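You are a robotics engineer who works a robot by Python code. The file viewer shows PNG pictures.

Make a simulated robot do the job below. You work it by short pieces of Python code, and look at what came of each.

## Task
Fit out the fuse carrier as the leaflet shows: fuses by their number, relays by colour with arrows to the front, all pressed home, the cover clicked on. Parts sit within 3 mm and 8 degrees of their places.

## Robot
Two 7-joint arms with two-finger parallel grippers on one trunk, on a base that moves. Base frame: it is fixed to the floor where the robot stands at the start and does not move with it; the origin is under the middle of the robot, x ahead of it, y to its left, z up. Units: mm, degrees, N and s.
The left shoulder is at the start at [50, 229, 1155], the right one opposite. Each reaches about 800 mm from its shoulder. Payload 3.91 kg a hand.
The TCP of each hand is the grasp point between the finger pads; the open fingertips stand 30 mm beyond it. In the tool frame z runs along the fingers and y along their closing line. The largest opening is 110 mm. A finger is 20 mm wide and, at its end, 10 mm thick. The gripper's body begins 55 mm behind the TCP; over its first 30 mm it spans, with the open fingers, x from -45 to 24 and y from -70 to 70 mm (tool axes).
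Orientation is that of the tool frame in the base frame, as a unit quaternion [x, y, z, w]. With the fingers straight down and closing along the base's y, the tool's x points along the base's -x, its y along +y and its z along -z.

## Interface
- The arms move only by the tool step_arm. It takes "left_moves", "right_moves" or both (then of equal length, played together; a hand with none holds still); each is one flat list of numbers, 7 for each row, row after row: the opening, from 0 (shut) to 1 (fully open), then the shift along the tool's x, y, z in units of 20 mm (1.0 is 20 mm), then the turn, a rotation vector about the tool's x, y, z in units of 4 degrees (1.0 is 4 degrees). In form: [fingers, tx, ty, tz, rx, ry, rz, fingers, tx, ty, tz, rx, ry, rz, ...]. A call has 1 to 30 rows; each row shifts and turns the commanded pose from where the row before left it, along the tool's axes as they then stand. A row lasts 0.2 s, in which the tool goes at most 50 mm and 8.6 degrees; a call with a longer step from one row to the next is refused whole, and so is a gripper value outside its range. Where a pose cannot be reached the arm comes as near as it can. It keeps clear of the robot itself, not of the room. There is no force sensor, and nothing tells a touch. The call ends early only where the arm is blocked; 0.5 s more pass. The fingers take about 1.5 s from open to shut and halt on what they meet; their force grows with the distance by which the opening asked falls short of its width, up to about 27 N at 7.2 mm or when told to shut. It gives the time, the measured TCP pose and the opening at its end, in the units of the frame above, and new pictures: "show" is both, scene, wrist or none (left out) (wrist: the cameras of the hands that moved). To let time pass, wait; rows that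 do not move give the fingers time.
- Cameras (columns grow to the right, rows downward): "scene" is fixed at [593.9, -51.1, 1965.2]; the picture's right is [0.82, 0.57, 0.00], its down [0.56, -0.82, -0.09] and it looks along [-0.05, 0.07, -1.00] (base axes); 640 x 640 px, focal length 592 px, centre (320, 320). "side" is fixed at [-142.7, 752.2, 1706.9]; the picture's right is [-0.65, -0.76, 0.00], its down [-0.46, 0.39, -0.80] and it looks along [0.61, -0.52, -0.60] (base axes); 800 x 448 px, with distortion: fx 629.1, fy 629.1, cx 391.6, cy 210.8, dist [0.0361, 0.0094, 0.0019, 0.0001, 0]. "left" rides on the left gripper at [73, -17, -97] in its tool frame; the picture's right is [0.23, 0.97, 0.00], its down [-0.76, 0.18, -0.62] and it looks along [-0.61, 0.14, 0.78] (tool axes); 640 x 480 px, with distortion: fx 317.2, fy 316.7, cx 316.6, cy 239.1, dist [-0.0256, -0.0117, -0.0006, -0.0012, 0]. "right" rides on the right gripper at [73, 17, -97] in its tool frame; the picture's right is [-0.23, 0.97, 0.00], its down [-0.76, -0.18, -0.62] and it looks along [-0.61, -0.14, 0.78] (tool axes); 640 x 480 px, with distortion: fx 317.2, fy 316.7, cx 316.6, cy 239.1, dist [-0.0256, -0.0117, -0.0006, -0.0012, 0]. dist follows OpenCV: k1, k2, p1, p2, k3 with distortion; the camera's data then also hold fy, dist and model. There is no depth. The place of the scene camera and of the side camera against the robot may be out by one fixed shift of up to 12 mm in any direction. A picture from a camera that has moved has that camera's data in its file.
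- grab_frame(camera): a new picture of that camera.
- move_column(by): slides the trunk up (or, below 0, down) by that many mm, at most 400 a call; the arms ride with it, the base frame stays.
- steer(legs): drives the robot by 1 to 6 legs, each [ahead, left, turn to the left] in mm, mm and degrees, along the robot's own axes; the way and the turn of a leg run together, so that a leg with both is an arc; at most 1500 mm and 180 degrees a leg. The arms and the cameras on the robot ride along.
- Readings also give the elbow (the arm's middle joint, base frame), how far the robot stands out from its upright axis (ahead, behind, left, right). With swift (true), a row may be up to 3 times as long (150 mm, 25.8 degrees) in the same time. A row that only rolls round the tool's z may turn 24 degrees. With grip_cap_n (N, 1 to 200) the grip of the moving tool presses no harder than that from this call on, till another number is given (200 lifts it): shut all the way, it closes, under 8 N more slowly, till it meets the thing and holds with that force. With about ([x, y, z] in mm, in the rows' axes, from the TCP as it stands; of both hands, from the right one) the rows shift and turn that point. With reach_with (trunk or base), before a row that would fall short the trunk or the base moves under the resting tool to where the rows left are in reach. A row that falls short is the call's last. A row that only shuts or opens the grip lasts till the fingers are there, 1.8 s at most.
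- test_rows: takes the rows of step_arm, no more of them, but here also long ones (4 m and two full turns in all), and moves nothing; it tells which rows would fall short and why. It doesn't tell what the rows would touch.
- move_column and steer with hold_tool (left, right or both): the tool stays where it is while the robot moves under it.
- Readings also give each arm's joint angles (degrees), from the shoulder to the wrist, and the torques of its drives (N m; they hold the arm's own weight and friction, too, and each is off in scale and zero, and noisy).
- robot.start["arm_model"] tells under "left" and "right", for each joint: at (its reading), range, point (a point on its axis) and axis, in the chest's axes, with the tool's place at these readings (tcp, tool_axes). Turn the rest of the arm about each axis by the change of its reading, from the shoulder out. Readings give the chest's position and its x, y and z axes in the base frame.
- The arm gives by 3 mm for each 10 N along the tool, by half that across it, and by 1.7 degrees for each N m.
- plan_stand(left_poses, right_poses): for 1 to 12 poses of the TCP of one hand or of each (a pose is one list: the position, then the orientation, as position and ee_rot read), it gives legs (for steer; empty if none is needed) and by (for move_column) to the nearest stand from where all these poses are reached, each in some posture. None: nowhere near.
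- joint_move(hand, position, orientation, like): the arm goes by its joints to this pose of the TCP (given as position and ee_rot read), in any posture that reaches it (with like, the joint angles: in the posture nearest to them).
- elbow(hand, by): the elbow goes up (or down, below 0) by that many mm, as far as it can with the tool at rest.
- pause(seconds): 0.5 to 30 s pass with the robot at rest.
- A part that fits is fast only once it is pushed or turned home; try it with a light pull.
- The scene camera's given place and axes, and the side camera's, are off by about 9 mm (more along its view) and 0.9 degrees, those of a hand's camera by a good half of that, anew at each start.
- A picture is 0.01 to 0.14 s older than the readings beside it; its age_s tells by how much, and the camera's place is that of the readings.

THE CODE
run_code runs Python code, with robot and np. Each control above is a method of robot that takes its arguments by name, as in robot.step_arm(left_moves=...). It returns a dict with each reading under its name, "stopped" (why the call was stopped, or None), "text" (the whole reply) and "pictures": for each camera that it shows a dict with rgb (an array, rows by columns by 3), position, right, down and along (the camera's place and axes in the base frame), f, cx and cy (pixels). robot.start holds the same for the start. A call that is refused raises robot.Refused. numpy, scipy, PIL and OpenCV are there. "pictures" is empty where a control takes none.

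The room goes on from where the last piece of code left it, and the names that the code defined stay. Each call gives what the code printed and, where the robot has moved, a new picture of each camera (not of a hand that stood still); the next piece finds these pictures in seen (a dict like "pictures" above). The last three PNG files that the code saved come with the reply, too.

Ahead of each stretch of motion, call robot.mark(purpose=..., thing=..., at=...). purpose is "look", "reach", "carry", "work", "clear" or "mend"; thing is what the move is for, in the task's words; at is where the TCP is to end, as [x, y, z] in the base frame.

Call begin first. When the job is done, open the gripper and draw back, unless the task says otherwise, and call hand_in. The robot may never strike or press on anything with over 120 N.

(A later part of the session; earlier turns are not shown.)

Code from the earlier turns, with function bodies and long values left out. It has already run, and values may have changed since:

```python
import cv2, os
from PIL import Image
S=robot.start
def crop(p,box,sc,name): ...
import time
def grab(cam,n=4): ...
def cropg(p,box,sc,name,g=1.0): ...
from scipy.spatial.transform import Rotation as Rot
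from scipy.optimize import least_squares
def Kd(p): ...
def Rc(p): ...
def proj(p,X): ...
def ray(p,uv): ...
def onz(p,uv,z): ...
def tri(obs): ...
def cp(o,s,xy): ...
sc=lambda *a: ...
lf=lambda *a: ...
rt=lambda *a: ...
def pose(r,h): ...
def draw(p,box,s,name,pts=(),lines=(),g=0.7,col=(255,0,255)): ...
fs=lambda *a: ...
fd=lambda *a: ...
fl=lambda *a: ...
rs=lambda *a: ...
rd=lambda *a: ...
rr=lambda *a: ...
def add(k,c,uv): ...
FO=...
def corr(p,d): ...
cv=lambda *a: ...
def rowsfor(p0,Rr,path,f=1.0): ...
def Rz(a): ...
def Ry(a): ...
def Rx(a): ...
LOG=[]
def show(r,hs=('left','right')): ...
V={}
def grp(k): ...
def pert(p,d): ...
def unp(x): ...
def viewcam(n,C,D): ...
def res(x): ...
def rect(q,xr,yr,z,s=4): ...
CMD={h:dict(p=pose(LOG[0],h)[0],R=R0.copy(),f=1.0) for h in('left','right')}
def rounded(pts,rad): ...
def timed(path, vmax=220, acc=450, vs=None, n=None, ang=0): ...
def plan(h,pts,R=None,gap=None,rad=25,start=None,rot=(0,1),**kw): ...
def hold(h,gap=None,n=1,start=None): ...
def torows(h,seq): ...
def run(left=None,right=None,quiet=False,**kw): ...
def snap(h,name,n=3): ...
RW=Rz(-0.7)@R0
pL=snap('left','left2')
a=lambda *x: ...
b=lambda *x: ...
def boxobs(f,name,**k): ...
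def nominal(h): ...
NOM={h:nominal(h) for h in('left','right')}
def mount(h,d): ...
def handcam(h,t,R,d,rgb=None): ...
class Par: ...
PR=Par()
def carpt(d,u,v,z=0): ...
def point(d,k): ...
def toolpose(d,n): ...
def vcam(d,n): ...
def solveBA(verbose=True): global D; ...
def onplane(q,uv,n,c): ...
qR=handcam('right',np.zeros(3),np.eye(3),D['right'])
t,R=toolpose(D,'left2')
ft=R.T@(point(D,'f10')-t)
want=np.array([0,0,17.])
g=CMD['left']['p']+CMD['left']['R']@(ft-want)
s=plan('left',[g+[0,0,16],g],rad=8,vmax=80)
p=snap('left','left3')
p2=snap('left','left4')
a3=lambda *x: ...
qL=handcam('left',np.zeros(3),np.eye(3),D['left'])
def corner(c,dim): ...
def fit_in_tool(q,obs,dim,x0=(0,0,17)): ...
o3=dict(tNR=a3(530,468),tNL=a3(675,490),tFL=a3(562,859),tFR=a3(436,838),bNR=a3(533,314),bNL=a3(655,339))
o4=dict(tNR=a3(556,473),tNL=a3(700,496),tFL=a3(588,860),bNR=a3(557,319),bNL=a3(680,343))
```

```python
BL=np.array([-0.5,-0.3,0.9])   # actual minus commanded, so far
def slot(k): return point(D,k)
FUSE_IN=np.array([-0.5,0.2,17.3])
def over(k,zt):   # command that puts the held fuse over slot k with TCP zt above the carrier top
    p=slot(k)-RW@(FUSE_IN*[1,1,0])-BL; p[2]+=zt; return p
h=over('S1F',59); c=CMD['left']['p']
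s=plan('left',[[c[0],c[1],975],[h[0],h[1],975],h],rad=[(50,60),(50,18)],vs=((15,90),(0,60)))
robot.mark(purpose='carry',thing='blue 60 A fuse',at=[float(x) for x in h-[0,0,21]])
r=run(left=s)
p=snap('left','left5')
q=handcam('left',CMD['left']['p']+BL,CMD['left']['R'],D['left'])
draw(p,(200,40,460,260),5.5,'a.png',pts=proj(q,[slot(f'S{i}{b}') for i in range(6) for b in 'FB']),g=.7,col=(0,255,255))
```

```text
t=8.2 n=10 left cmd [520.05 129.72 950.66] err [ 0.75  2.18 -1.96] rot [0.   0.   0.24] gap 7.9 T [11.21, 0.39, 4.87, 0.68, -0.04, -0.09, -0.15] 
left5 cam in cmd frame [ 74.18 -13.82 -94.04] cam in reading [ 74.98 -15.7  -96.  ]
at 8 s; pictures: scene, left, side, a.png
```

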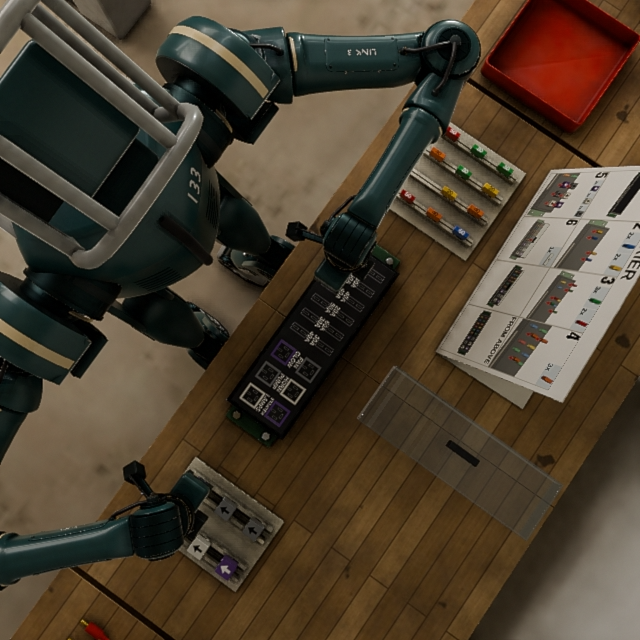

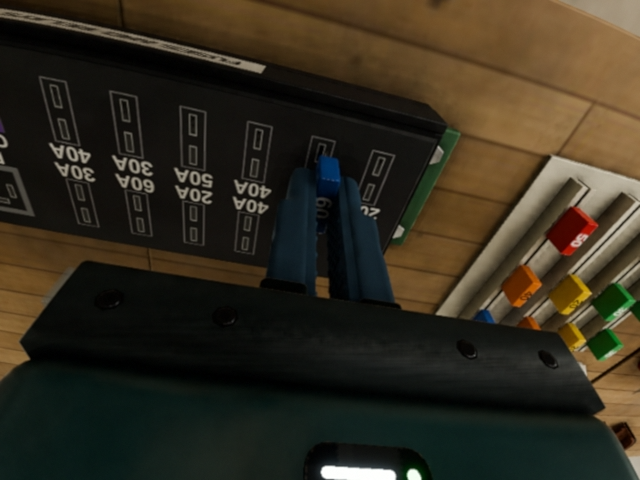

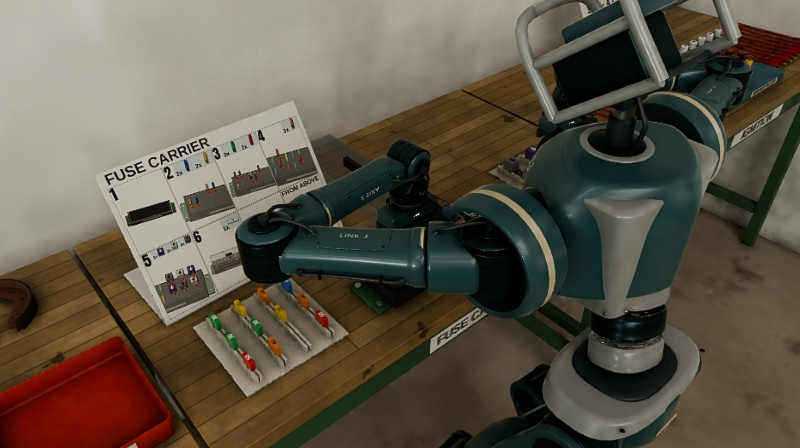

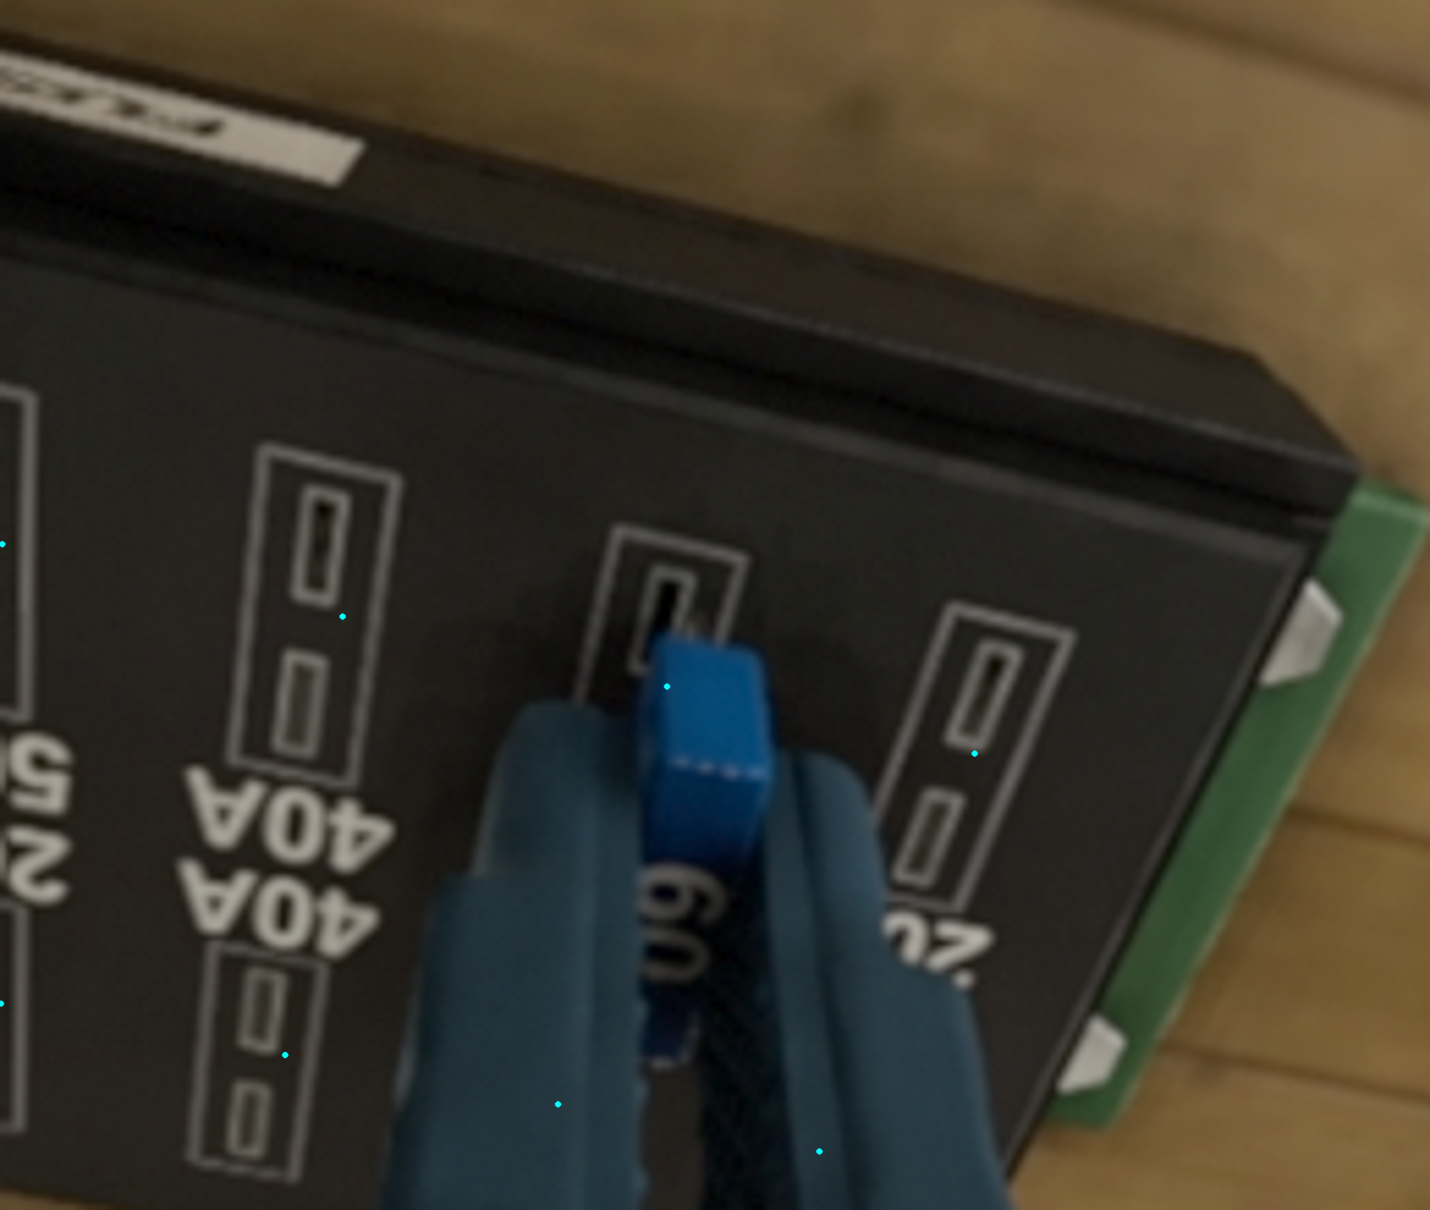

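```python
from scipy.ndimage import map_coordinates, gaussian_filter
CD=dict(row=27.37,pitch=32.05,v5=-8.,rv=-57.28,rp=47.03,oL=32.4,oW=13.6,iL=10.4,iW=3.9,iC=8.2,sq=31.)
def slot_uv(k,cd=None):
    cd=cd or CD; u=cd['row']*(1 if k[2]=='B' else -1); i=int(k[1])
    return np.array([u,cd['v5']+cd['pitch']*(5-i) if k[0]=='S' else cd['rv']-cd['rp']*i,0.])
SLOTS=[f'S{i}{b}' for i in range(6) for b in 'FB']; RSL=[f'R{i}{b}' for i in range(3) for b in 'FB']
def model_pts(cd,rel=True):
    P=[];N=[];K=[]
    def rectpts(c,L,W,nL,nW,k,skip=None,m=1.3):
        for s in(-1,1):
            for t in np.linspace(-L/2+m,L/2-m,nL): P.append(c+[t,s*W/2,0]); N.append([0,s,0]); K.append(k)
            if skip==s: continue
            for t in (np.linspace(-W/2+m,W/2-m,nW) if nW>1 else [0]): P.append(c+[s*L/2,t,0]); N.append([s,0,0]); K.append(k)
    for k in SLOTS:
        c=slot_uv(k,cd); rectpts(c,cd['oL'],cd['oW'],10,7,k,skip=(1 if k[2]=='F' else -1),m=2)
        for s in(-1,1): rectpts(c+[s*cd['iC'],0,0],cd['iL'],cd['iW'],3,1,k,m=2.5)
    if rel:
      for k in RSL: rectpts(slot_uv(k,cd),cd['sq'],cd['sq'],9,9,k,skip=(1 if k[2]=='F' else -1),m=4)
    return np.array(P),np.array(N,float),np.array(K)
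def car2w(X,d=None):
    d=d or D; return np.r_[d['car'][:2],d['zc'][0]]+np.atleast_2d(X)@Rz(d['car'][2]).T
def boxpts(c,dim,R=np.eye(3)):  # c: centre of the bottom
    return np.array([c+R@np.array([sx*dim[0]/2,sy*dim[1]/2,z]) for sx in(-1,1) for sy in(-1,1) for z in(0,dim[2])])
FITTED=set()
def occl(h,q,gap,held=None,grow=3):
    m=np.zeros((480,640),np.uint8); qt=handcam(h,np.zeros(3),np.eye(3),D[h])
    def fill(uv):
        if np.all(np.abs(uv)<3000): cv2.fillConvexPoly(m,cv2.convexHull(uv.astype(np.int32)),1)
    for s in(-1,1):
        fill(proj(qt,boxpts(np.array([0,s*(gap/2+5),0]),[20,10.5,30.5])))
        fill(proj(qt,boxpts(np.array([0,s*(gap/2+7),-45]),[21,15,47])))
        fill(proj(qt,boxpts(np.array([0,s*(gap/2+7),-55]),[24,19,17])))
    if held is not None: fill(proj(qt,held))
    cv2.fillConvexPoly(m,np.array([[0,250],[85,258],[550,325],[640,335],[640,480],[0,480]] if h=='left' else [[0,368],[72,358],[640,274],[640,480],[0,480]],np.int32),1)
    for k in FITTED:
        X=car2w(boxpts(slot_uv(k),[30,10,24] if k[0]=='S' else [29,29,28]))
        if np.all((X-q['position'])@q['along']>20): fill(proj(q,X))
    return cv2.dilate(m,np.ones((2*grow+1,2*grow+1),np.uint8))
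def ridge(img,q,Pw,Nw,K,mask,rng):
    uv=proj(q,Pw); z=(Pw-q['position'])@q['along']; c=(Pw-q['position'])@Rc(q)
    ok=(z>30)&(np.hypot(c[:,0],c[:,1])/z<1.25)&(uv[:,0]>6)&(uv[:,0]<634)&(uv[:,1]>6)&(uv[:,1]<474)
    idx=np.where(ok)[0]; idx=idx[mask[uv[idx,1].astype(int),uv[idx,0].astype(int)]==0]
    out=[]
    Tw=np.cross(Nw,[0,0,1.])
    for i in idx:
        wide=K[i][0]=='R'; off=2.6 if wide else 1.0
        t=np.arange(-rng-off,rng+off+.01,0.1)
        pr=np.mean([map_coordinates(img,proj(q,Pw[i]+np.outer(t,Nw[i])+Tw[i]*a)[:,::-1].T,order=1,mode='nearest') for a in(-.7,0,.7)],0)
        n=int(round(off/0.1))
        if wide:
            gr=np.gradient(pr); m=15; sc=np.full(len(pr),-1e9); sc[m:-m]=(gr[:-2*m]-gr[2*m:])*6; sc=gaussian_filter(sc[n:-n],2)
        else: sc=pr[n:-n]-0.5*(pr[:-2*n]+pr[2*n:])
        j=np.argmax(sc)
        if 0<j<len(sc)-1 and sc[j]>3.0:
            dj=0.5*(sc[j-1]-sc[j+1])/(sc[j-1]-2*sc[j]+sc[j+1]-1e-9)
            out.append((i,proj(q,Pw[i]+Nw[i]*(t[n+j]+0.1*dj))[0]))
    return np.array([o[0] for o in out],int),np.array([o[1] for o in out]).reshape(-1,2)
def lineres(q,Pw,Nw,uv):
    u0=proj(q,Pw); tg=proj(q,Pw+np.cross(Nw,[0,0,.5]))-u0; tg/=np.linalg.norm(tg,axis=1,keepdims=True)
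    d=uv-u0; return d[:,0]*tg[:,1]-d[:,1]*tg[:,0]
def best_guess(n):
    v=V[n]; h=v['cam']; t,R=pose(v['r'],h); R2=Rc(v['p'])@NOM[h][1].T
    return 0.5*(t+v['p']['position']-R2@NOM[h][0]),Rot.from_matrix([R,R2]).mean().as_matrix()
def locate(n,held=None,rotsig=0.12,t0=None,R0_=None,gap=None):
    v=V[n]; h=v['cam']; img=gaussian_filter(v['p']['rgb'].astype(float).max(2),0.5)
    t,R=best_guess(n) if t0 is None else (t0,R0_)
    gap=v['r'][h+'_finger_gap'] if gap is None else gap
    P,N,K=model_pts(CD); Pw=car2w(P); Nw=N@Rz(D['car'][2]).T
    cam=lambda x:handcam(h,t+x[:3],Rot.from_rotvec(np.radians(x[3:])).as_matrix()@R,D[h],v['p']['rgb'])
    # coarse search in the plane
    x=np.zeros(6); q=cam(x); mask=occl(h,q,gap,held); hp=img-gaussian_filter(img,3)
    uv=proj(q,Pw); ok=(uv[:,0]>12)&(uv[:,0]<628)&(uv[:,1]>12)&(uv[:,1]<468)&((Pw-q['position'])@q['along']>40); ok[ok]=mask[uv[ok,1].astype(int),uv[ok,0].astype(int)]==0
    best=max((np.clip(map_coordinates(hp,proj(q,Pw[ok]-[dx,dy,0])[:,::-1].T,order=1),-10,15).mean(),dx,dy) for dx in np.arange(-3,3.1,.5) for dy in np.arange(-3,3.1,.5))
    x[:2]=best[1:]
    for rng in(1.5,1.0,0.7):
        q=cam(x); idx,uv=ridge(img,q,Pw,Nw,K,occl(h,q,gap,held),rng)
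        f=lambda x:np.r_[lineres(cam(x),Pw[idx],Nw[idx],uv)/0.5,x[3:]/rotsig,x[:3]/2.]
        s=least_squares(f,x,loss='soft_l1'); x=s.x
    v['lines']=(idx,uv); v['tool']=(t+x[:3],Rot.from_rotvec(np.radians(x[3:])).as_matrix()@R); v['q']=cam(x)
    print(n,'pts',len(idx),'rms px %.2f'%(np.sqrt(np.mean(s.fun[:-6]**2))*.5),'vs readings',x,'| vs cmd',t+x[:3]-v['cmd']['p'])
    return v['tool']
HELDF=boxpts(np.array([0,0,17.]),[30,10,22]); HELDF=np.r_[HELDF,boxpts(np.array([0,0,38.]),[25,2,14])]
t,R=locate('left5',HELDF,rotsig=0.3)
q=V['left5']['q']; im=rect(q,(490,600),(-20,190),D['zc'][0],7)
P,N,K=model_pts(CD)
im=(255*(im/255.)**.6).astype(np.uint8)
for X in car2w(P): cv2.circle(im,(int((190-X[1])*7*16),int((600-X[0])*7*16)),20,(255,0,0),-1,cv2.LINE_AA,4)
Image.fromarray(im).save('a.png')
print('slot in tool',R.T@(slot('S1F')-t))
```

```text
left5 pts 256 rms px 0.51 vs readings [-1.83 -0.01 -0.11  0.1  -0.93  0.06] | vs cmd [-1.97  2.86 -2.51]
slot in tool [-1.05 -3.08 55.61]
at 8 s; pictures: a.png
```

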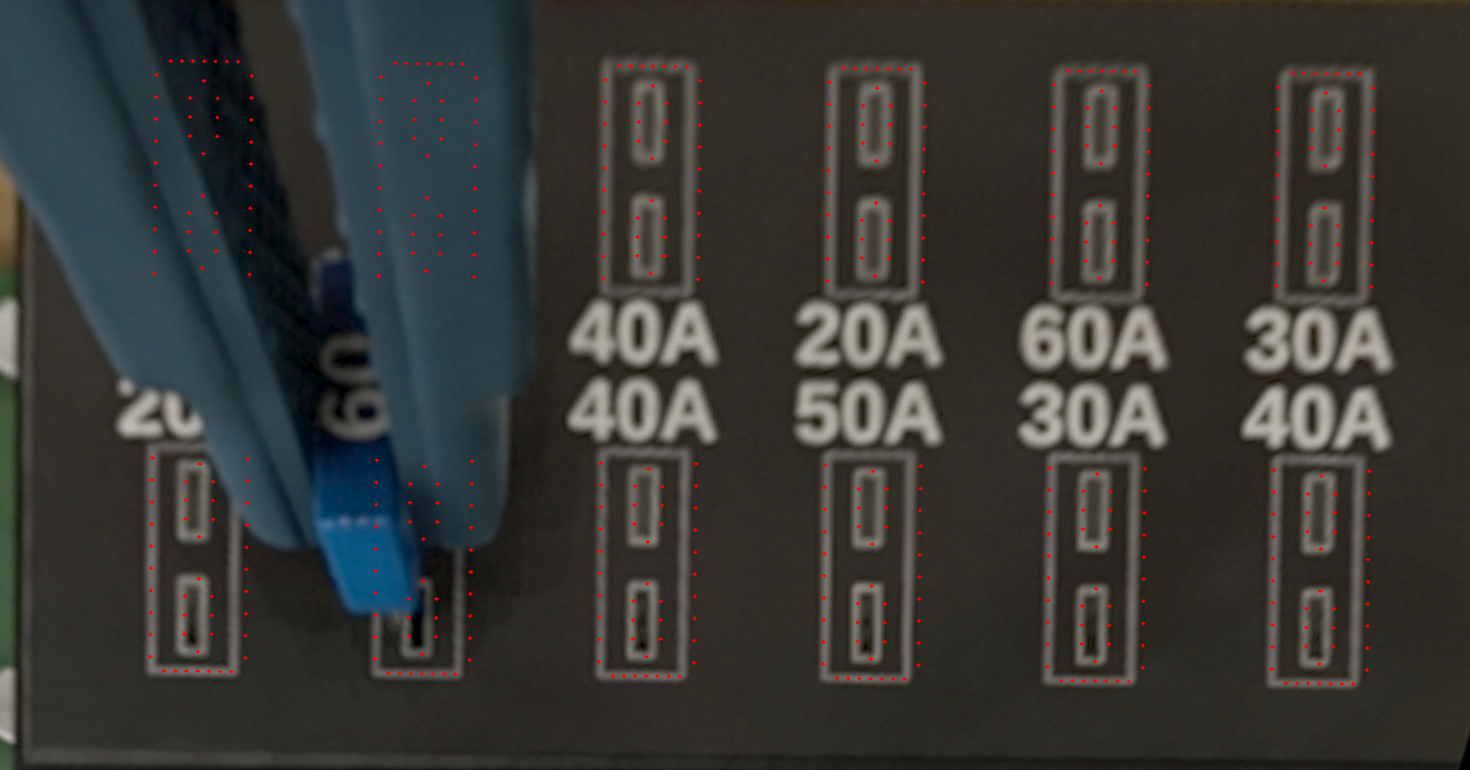

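```python
CD.update(oW=12.0,iW=3.4,oL=32.2,iL=10.5,iC=8.1,sq=31)
for n in('left0','right0'): V[n]['r']=S
for n in('left1','right1'): V[n]['r']=LOG[0]
V['left3']['obs']={'f10.'+c:uv for c,uv in o3.items()}
a32=lambda *x:cp((140,30),3.2,x)
V['left3']['obs'].update(boxobs(a32,'f00',tNR=(160,387),tNL=(233,399),tFL=(224,584),tFR=(164,577),bNR=(207,322),bNL=(268,334)))
V['left3']['obs'].update(boxobs(a32,'f20',tNR=(923,548),tNL=(980,557),tFL=(893,710),tFR=(845,703),bNR=(886,473),bNL=(937,482)))
V['left3']['obs'].update(boxobs(a32,'f30',tNR=(1242,616),tNL=(1291,624),tFL=(1177,763),tFR=(1135,757),bNR=(1177,541),bNL=(1220,548),bFR=(1086,680)))
V['left3']['obs'].update(tNR=a32(48,46),tNL=a32(1400,397))
for n,v in V.items():
    if v['cam'] in NOM:
        t,R=best_guess(n); v['pri']=(t,R)
CK=['row','pitch','rv','rp','oL','oW','iL','iW','iC','sq']
PR.add('cd',[CD[k] for k in CK],[.5,.2,1,.3,.5,.5,.5,.5,.5,1])
for k in('cdim','bleft','bright'): PR.v.pop(k,None); PR.prior.pop(k,None)
for k in list(PR.v):
    if k[0]=='e': PR.v.pop(k); PR.prior.pop(k)
def cdof(d): c=dict(CD); c.update(zip(CK,d['cd'])); return c
def point(d,k):
    if k[0] in 'SR': return car2w(slot_uv(k,cdof(d)),d)[0]
    if '.' in k:
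        n,c=k.split('.'); dim=d[n[0]+'dim']
        return np.r_[d[n],d[grp(n)][0]]+Rz(d[n[0]+'yaw'][0])@np.array([dim[0]/2*(1 if c[1]=='F' else -1),dim[1]/2*(1 if c[2]=='L' else -1),0 if c[0]=='t' else -dim[2]])
    return np.r_[d[k],d[grp(k)][0]]
def toolpose(d,n):
    t,R=V[n]['pri']; e=d['e'+n]; return t+e[:3],Rot.from_rotvec(np.radians(e[3:])).as_matrix()@R
# the outline model is linear in its sizes
_P0,MN,MK=model_pts(CD); _c0=np.array([CD[k] for k in CK])
_J=np.stack([model_pts({**CD,k:CD[k]+1})[0]-_P0 for k in CK],-1)
def solveBA(verbose=(),fix=()):
    global D
    use=[n for n,v in V.items() if v['obs'] or 'lines' in v]
    for n in use:
        if V[n]['cam'] in NOM:
            V[n].setdefault('pri',best_guess(n)); PR.add('e'+n,np.zeros(6),[.55,.55,.55,.1,.1,.1])
    def res(x):
        d=PR.un(x); r=[]; pc={}
        Pw=car2w(_P0+_J@(d['cd']-_c0),d); Nw=MN@Rz(d['car'][2]).T
        for n in use:
            v=V[n]; kk=list(v['obs']); q=vcam(d,n)
            for k in kk:
                if k not in pc: pc[k]=point(d,k)
            if kk: r.append(((proj(q,[pc[k] for k in kk])-np.array([v['obs'][k] for k in kk]))/0.5).ravel())
            if 'lines' in v: idx,uv=v['lines']; r.append(lineres(q,Pw[idx],Nw[idx],uv)/0.4)
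        for h in FO:
            q=handcam(h,np.zeros(3),np.eye(3),d[h]); X=np.array([x for x,_ in FO[h]])*[d['fw'][0]/10,1,1]
            r.append(((proj(q,X)-np.array([u for _,u in FO[h]]))/0.6).ravel())
        for k,(m,s) in PR.prior.items(): r.append((d[k]-m)/s)
        return np.concatenate(r)
    sol=least_squares(res,PR.pack(),loss='soft_l1',f_scale=2,max_nfev=15,ftol=1e-5); D=PR.un(sol.x); PR.v={k:v.copy() for k,v in D.items()}
    CD.update(zip(CK,D['cd']))
    sd=PR.un(np.sqrt(np.diag(np.linalg.pinv(sol.jac.T@sol.jac))))
    print('rms',np.sqrt(np.mean(sol.fun**2)))
    for k in D:
        if k in verbose or ('e' in verbose and k[0]=='e'): print(k,D[k],'+-',sd[k])
    return sd
locate('left5',HELDF,rotsig=0.3)
for n in('right1','left1','left0','right0'): locate(n,rotsig=0.3)
t=time.time(); sd=solveBA(('e','left','right','car','cd','zc','zf','zr','fdim','fyaw','fw')); print(time.time()-t)
t,R=locate('left5',HELDF,rotsig=0.12)
print('slot in tool',R.T@(slot('S1F')-t))
for n in V:
    if 'e'+n in D and n[-1] not in '01': print(n,'actual-cmd',toolpose(D,n)[0]-V[n]['cmd']['p'],np.degrees(Rot.from_matrix(toolpose(D,n)[1]@V[n]['cmd']['R'].T).as_rotvec()))
```

```text
left5 pts 405 rms px 0.31 vs readings [-1.52 -0.89 -0.09  0.25 -0.6   0.23] | vs cmd [-1.66  1.99 -2.49]
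right1 pts 529 rms px 0.30 vs readings [-2.98  1.4   2.23 -0.39 -0.49 -0.27] | vs cmd [-2.98  1.4   2.23]
left1 pts 119 rms px 0.27 vs readings [ 0.39  0.34 -0.91  0.09 -0.04  0.06] | vs cmd [ 0.39  0.34 -0.91]
left0 pts 289 rms px 0.26 vs readings [-3.87 -0.78  0.74  0.27 -0.41  0.25] | vs cmd [-3.87 -0.78  0.74]
right0 pts 219 rms px 0.21 vs readings [-2.02  0.64  0.85 -0.15 -0.21 -0.03] | vs cmd [-2.02  0.64  0.85]
rms 0.6668108755364298
left [-1.8   0.82 -2.9  -0.59  0.03 -0.08] +- [0.21 0.22 0.34 0.08 0.07 0.06]
right [-6.22 -0.89  8.2   0.71  0.04  0.12] +- [0.24 0.23 0.3  0.09 0.09 0.07]
zf [879.3] +- [0.52]
zr [883.42] +- [0.63]
zc [892.64] +- [0.45]
car [546.53   9.12  -0.7 ] +- [0.33 0.25 0.05]
fdim [28.37  8.17 20.59] +- [0.12 0.08 0.15]
fyaw [0.22] +- [0.18]
fw [9.56] +- [0.09]
cd [ 27.09  32.05 -57.19  46.95  31.83  12.01   9.94   3.24   8.1   30.41] +- [0.04 0.03 0.07 0.07 0.08 0.03 0.07 0.03 0.04 0.07]
eleft0 [-0.64  0.02  0.85  0.1  -0.    0.03] +- [0.4  0.34 0.4  0.06 0.08 0.06]
eright0 [ 0.4   0.3   0.39  0.01 -0.01  0.04] +- [0.41 0.4  0.42 0.07 0.08 0.07]
eright1 [ 0.25  0.25 -0.05  0.03 -0.03 -0.11] +- [0.35 0.33 0.33 0.07 0.08 0.07]
eleft1 [ 0.45  0.37 -0.87  0.01 -0.03 -0.03] +- [0.43 0.38 0.38 0.07 0.08 0.06]
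eleft2 [-0.43 -0.19 -0.15 -0.06  0.05 -0.  ] +- [0.34 0.33 0.33 0.08 0.09 0.07]
eright2 [-0.19 -0.21  0.35 -0.    0.03 -0.05] +- [0.43 0.45 0.44 0.09 0.09 0.09]
eleft3 [ 0.    0.05 -0.36  0.01 -0.02  0.04] +- [0.34 0.33 0.34 0.08 0.09 0.07]
eleft5 [ 0.11 -0.62 -0.14  0.   -0.01 -0.03] +- [0.27 0.24 0.33 0.07 0.07 0.06]
19.248095512390137
left5 pts 408 rms px 0.21 vs readings [ 0.11 -0.61 -0.15 -0.01 -0.01 -0.03] | vs cmd [-0.03  2.27 -2.55]
slot in tool [-0.86 -2.34 55.48]
left2 actual-cmd [-0.54 -0.7   1.17] [-0.03  0.02  0.09]
right2 actual-cmd [ 0.43 -1.63  0.03] [-0.02 -0.1   0.2 ]
left3 actual-cmd [-0.84  0.93  0.59] [ 0.04 -0.04  0.19]
left5 actual-cmd [-0.03  2.26 -2.53] [ 0.03 -0.05  0.16]
at 8 s; pictures: none, as the robot has not moved
```

```python
qL=handcam('left',np.zeros(3),np.eye(3),D['left'])
print(fit_in_tool(qL,o4,D['fdim']))
e=R.T@(slot('S1F')-t)
d=R@np.array([e[0]-FUSE_IN[0],e[1]-FUSE_IN[1],e[2]-53.0]); print(d)
r=run(left=plan('left',[CMD['left']['p']+d],n=2))
p=snap('left','left6'); t,R=locate('left6',HELDF); print('slot in tool',R.T@(slot('S1F')-t))
bl=[proj(qL,[FUSE_IN*[1,1,0]+[12.2,0,38],FUSE_IN*[1,1,0]+[12.2,0,51],FUSE_IN*[1,1,0]+[4,0,51]])]
A=[draw(V[n]['p'],(295,125,355,205),11,None,g=.55) for n in('left5','left6')]
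Image.fromarray(np.hstack(A)).save('a.png'); print((bl[0]+.5-[295,125])*11)
```

```text
(array([-0.61,  0.29, 17.45,  0.28,  0.72, -0.97]), np.float64(0.8118568098546537))
[ 0.34 -2.55 -2.48]
t=9.0 n=2 left cmd [520.39 127.17 948.19] err [ 1.91  1.83 -1.39] rot [0.   0.   0.24] gap 7.9 T [11.46, -0.53, 4.51, 0.12, -0.05, -0.09, -0.11] 
left6 cam in cmd frame [ 71.52 -14.34 -96.91] cam in reading [ 73.48 -15.89 -98.3 ]
left6 pts 412 rms px 0.21 vs readings [-0.56  0.03 -0.85  0.04  0.01 -0.06] | vs cmd [ 1.22  2.47 -1.51]
slot in tool [ 0.74 -0.05 54.04]
[[360.52 399.78]
 [353.55 274.63]
 [310.33 436.83]]
at 9 s; pictures: scene, side, a.png
```

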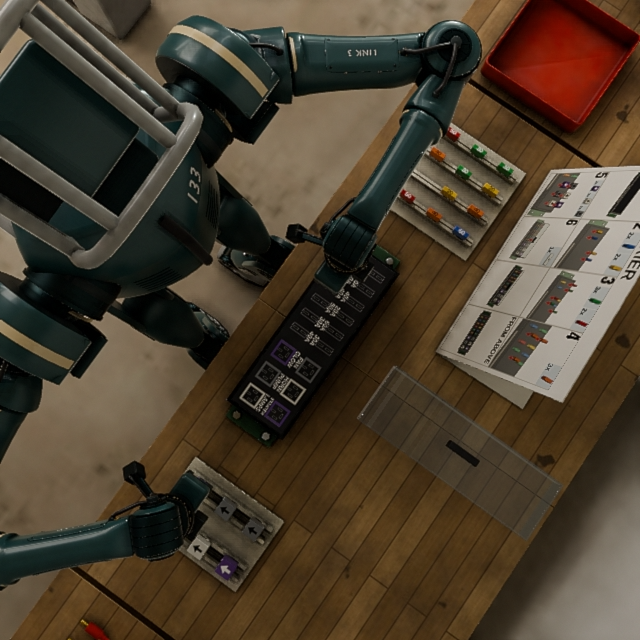

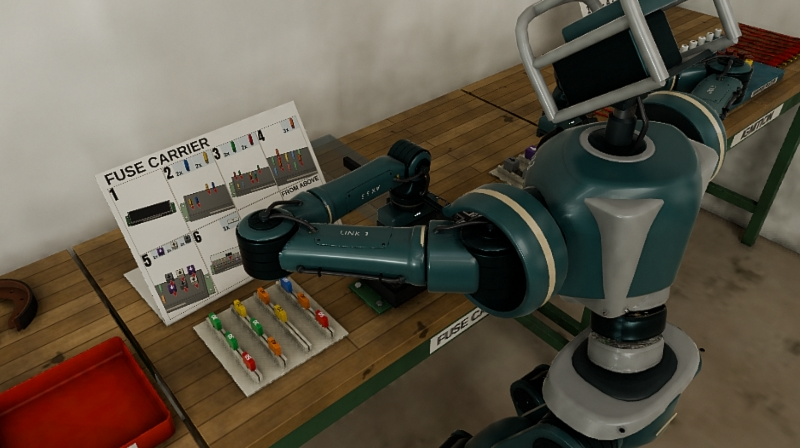

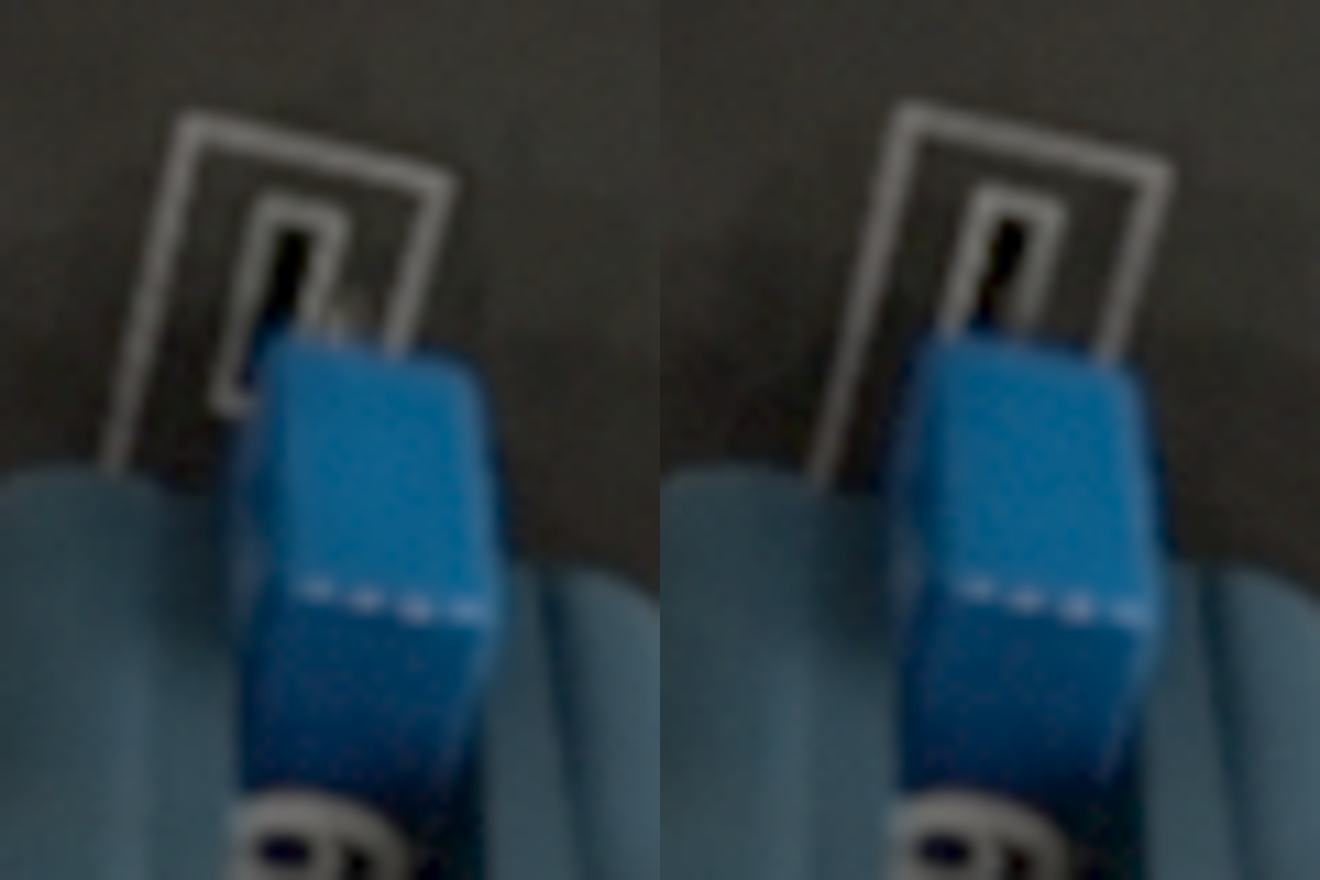

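```python
robot.mark(purpose='work',thing='blue 60 A fuse',at=[520,128,931])
c=CMD['left']['p']
r=run(left=plan('left',[c+[-1.1,-0.1,-1.5],c+[-1.1,-0.1,-8]],rad=1,n=3))
p=snap('left','left7'); t,R=locate('left7',HELDF); print('slot in tool',R.T@(slot('S1F')-t))
A=[draw(V[n]['p'],(295,125,355,205),11,None,g=.55) for n in('left6','left7')]
Image.fromarray(np.hstack(A)).save('a.png')
```

```text
t=10.0 n=3 left cmd [519.29 127.07 940.19] err [2.01 1.23 0.11] rot [ 0.11 -0.12  0.13] gap 7.9 T [10.61, -1.56, 4.5, 0.37, 0.09, -0.63, -0.09] 
left7 cam in cmd frame [ 72.2  -16.05 -95.41] cam in reading [ 74.04 -16.95 -95.48]
left7 pts 400 rms px 0.22 vs readings [-0.11  0.68 -0.21  0.1  -0.01 -0.03] | vs cmd [ 1.37  2.26 -0.83]
slot in tool [-0.16  0.05 46.72]
at 10 s; pictures: scene, left, side, a.png
```

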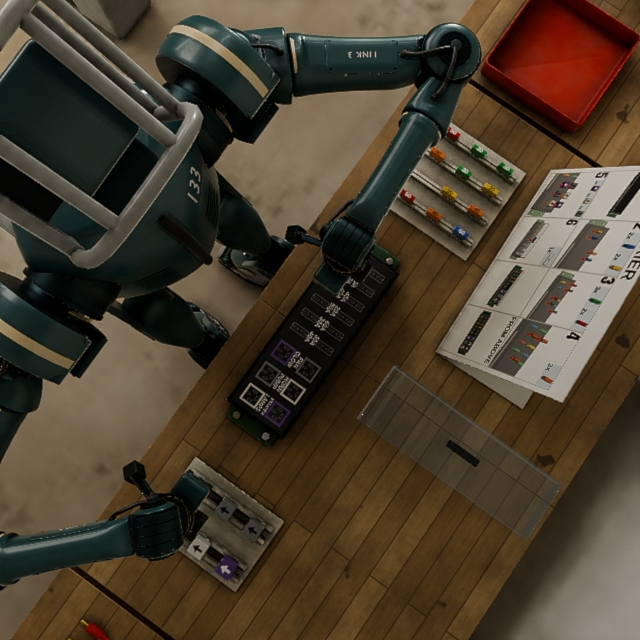

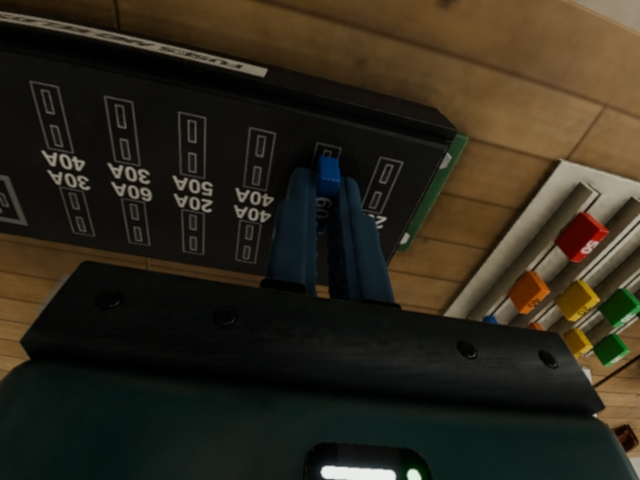

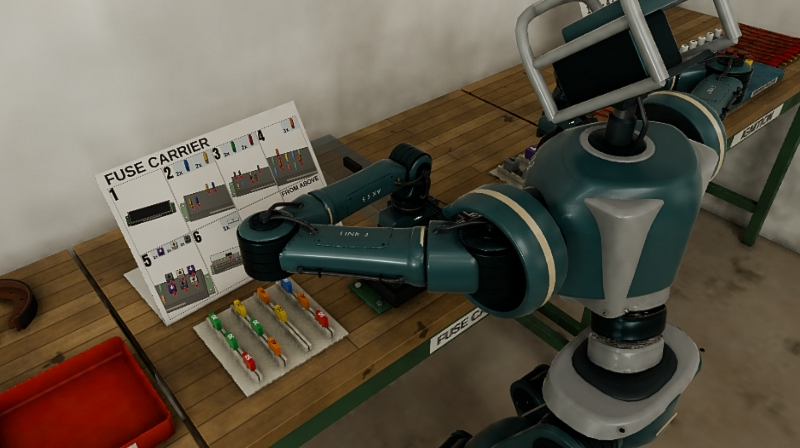

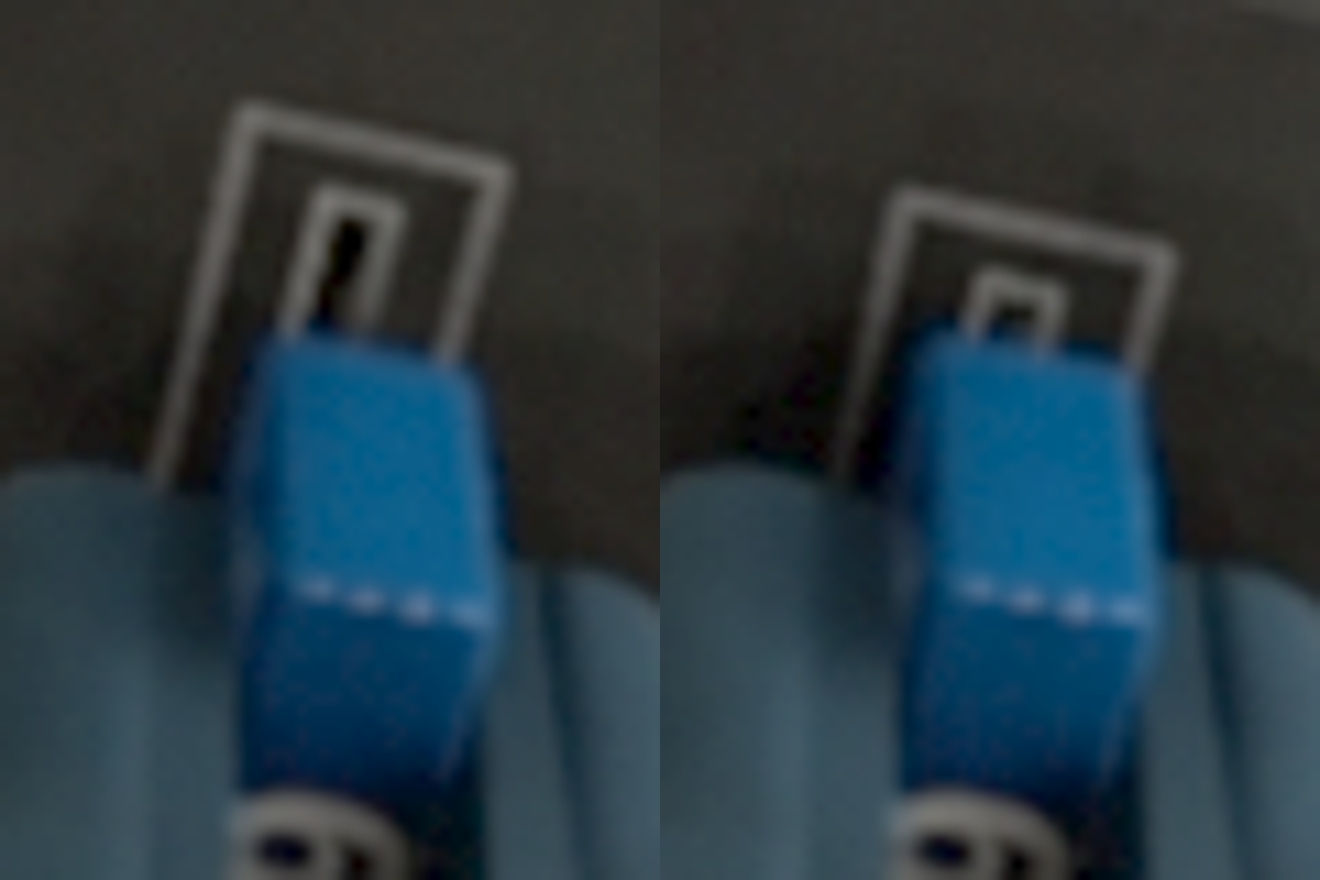

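```python
AM=S['arm_model']
def fk(h,q):
    m=AM[h]; R=np.eye(3); t=np.zeros(3); ax=[];pt=[]
    for i in range(7):
        a=R@np.array(m['axis'][i]); p=R@np.array(m['point'][i])+t; ax.append(a); pt.append(p)
        Ri=Rot.from_rotvec(a/np.linalg.norm(a)*np.radians(q[i]-m['at'][i])).as_matrix(); R=Ri@R; t=Ri@(t-p)+p
    return R@np.array(m['tcp'])+t,R@np.array(m['tool_axes']).T,np.array(ax),np.array(pt)
def force(h,r,ref,z=38):
    # force that the hand exerts, base axes
    tcp,R,ax,pt=fk(h,r[h+'_joint angles']); c=tcp+R[:,2]*z
    J=np.cross(ax,(c-pt)/1000); dt=np.array(r[h+'_joint torques'])-np.array(ref[h+'_joint torques'])
    w=1/np.array([.4,.4,.3,.3,.1,.1,.1]); return np.linalg.lstsq(J*w[:,None],dt*w,rcond=None)[0]
ref=V['left6']['r']; print('before',force('left',V['left7']['r'],ref))
c=CMD['left']['p']
r=run(left=plan('left',[c+[-0.3,0,-14.5]],n=3))
p=snap('left','left8'); t,R=locate('left8',HELDF); print('slot in tool',R.T@(slot('S1F')-t),'F',force('left',r,ref))
A=[draw(V[n]['p'],(295,125,355,245),9,None,g=.55) for n in('left7','left8')]
Image.fromarray(np.hstack(A)).save('a.png')
```

```text
before [-0.54 -2.52 -1.78]
t=10.9 n=3 left cmd [518.99 127.07 925.69] err [1.81 1.73 6.41] rot [ 0.11 -0.34  0.24] gap 7.9 T [6.35, -1.4, 1.32, 0.34, 0.08, -0.74, -0.12] 
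left8 cam in cmd frame [  71.91  -15.15 -103.41] cam in reading [ 73.19 -16.39 -97.47]
left8 pts 388 rms px 0.23 vs readings [-0.25  0.26 -2.04  0.05  0.04 -0.04] | vs cmd [1.52 2.35 4.66]
slot in tool [-0.19  0.08 37.71] F [ -0.68  -3.07 -15.29]
at 11 s; pictures: scene, left, side, a.png
```

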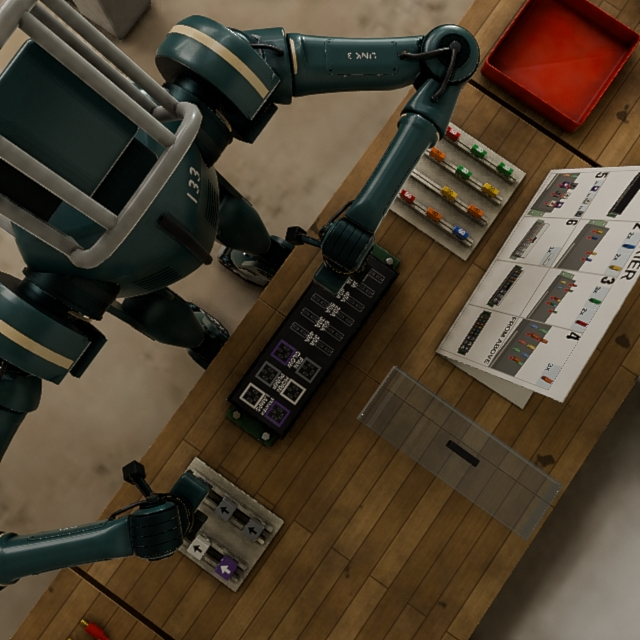

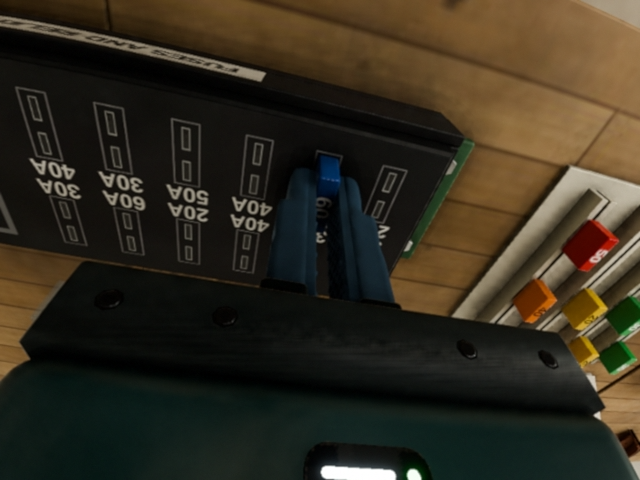

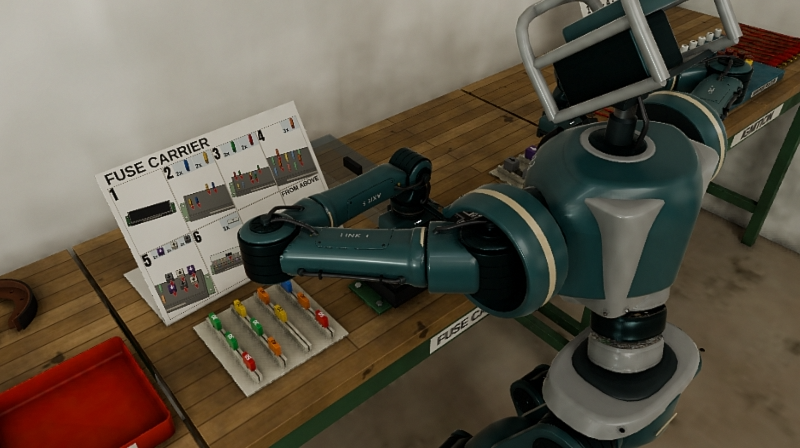

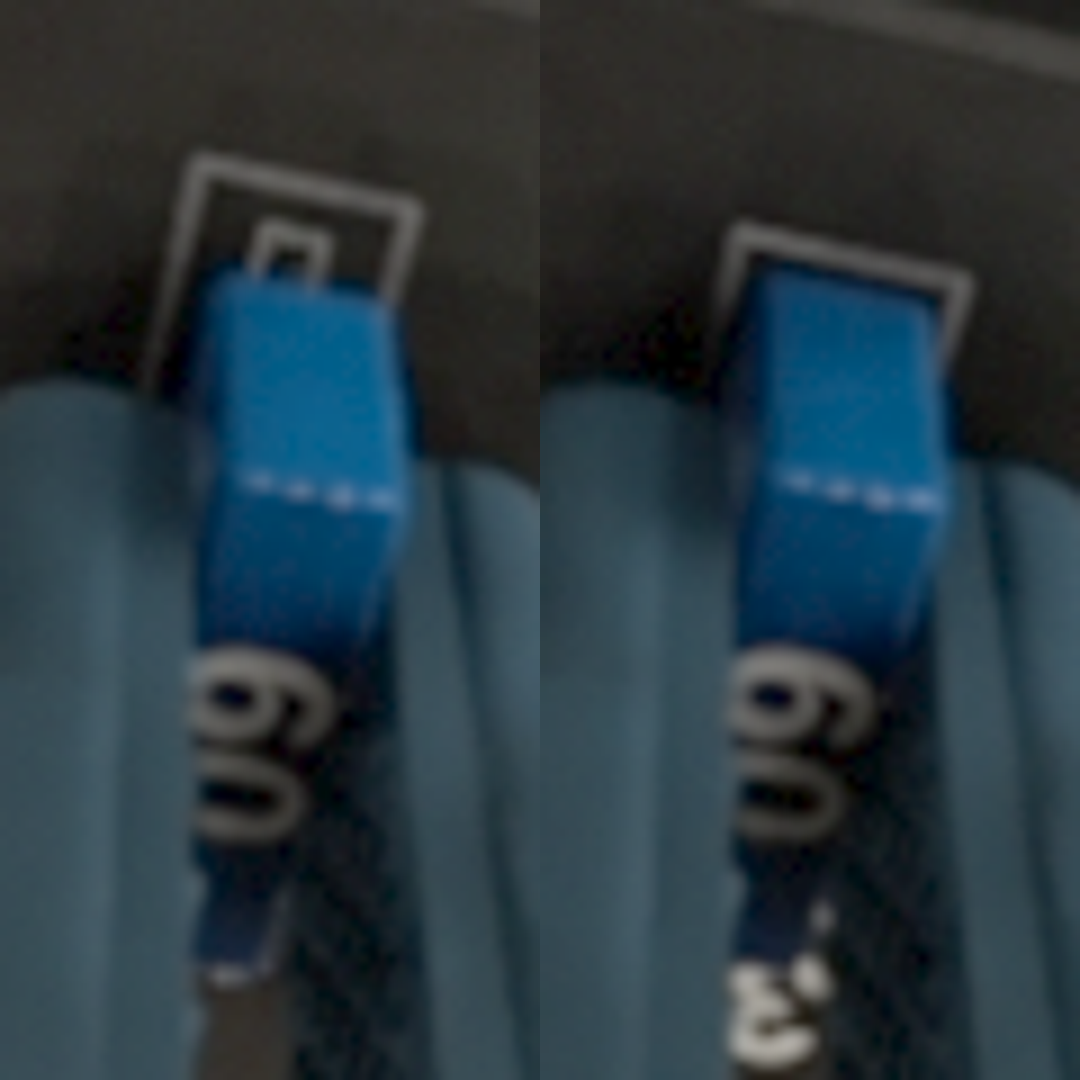

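```python
c=CMD['left']['p']
r=run(left=plan('left',[[c[0]+0.3,c[1]+0.2,933.8]],n=2))
p=snap('left','left9'); t,R=locate('left9',HELDF); print('slot in tool',R.T@(slot('S1F')-t),'F',force('left',r,ref))
A=[draw(V[n]['p'],(295,125,355,245),9,None,g=.55) for n in('left8','left9')]
Image.fromarray(np.hstack(A)).save('a.png')
```

```text
t=11.6 n=2 left cmd [519.29 127.27 933.8 ] err [ 1.71  1.53 -1.7 ] rot [ 0.23 -0.    0.01] gap 7.9 T [12.33, -0.86, 6.31, 1.5, 0.18, -0.52, -0.08] 
left9 cam in cmd frame [ 71.82 -14.55 -93.7 ] cam in reading [ 73.51 -15.7  -95.46]
left9 pts 387 rms px 0.23 vs readings [ 0.03 -0.34 -0.94  0.04 -0.09  0.06] | vs cmd [ 1.43  2.07 -3.42]
slot in tool [-0.16  0.09 37.74] F [-1.35 -1.95  6.  ]
at 12 s; pictures: scene, side, a.png
```

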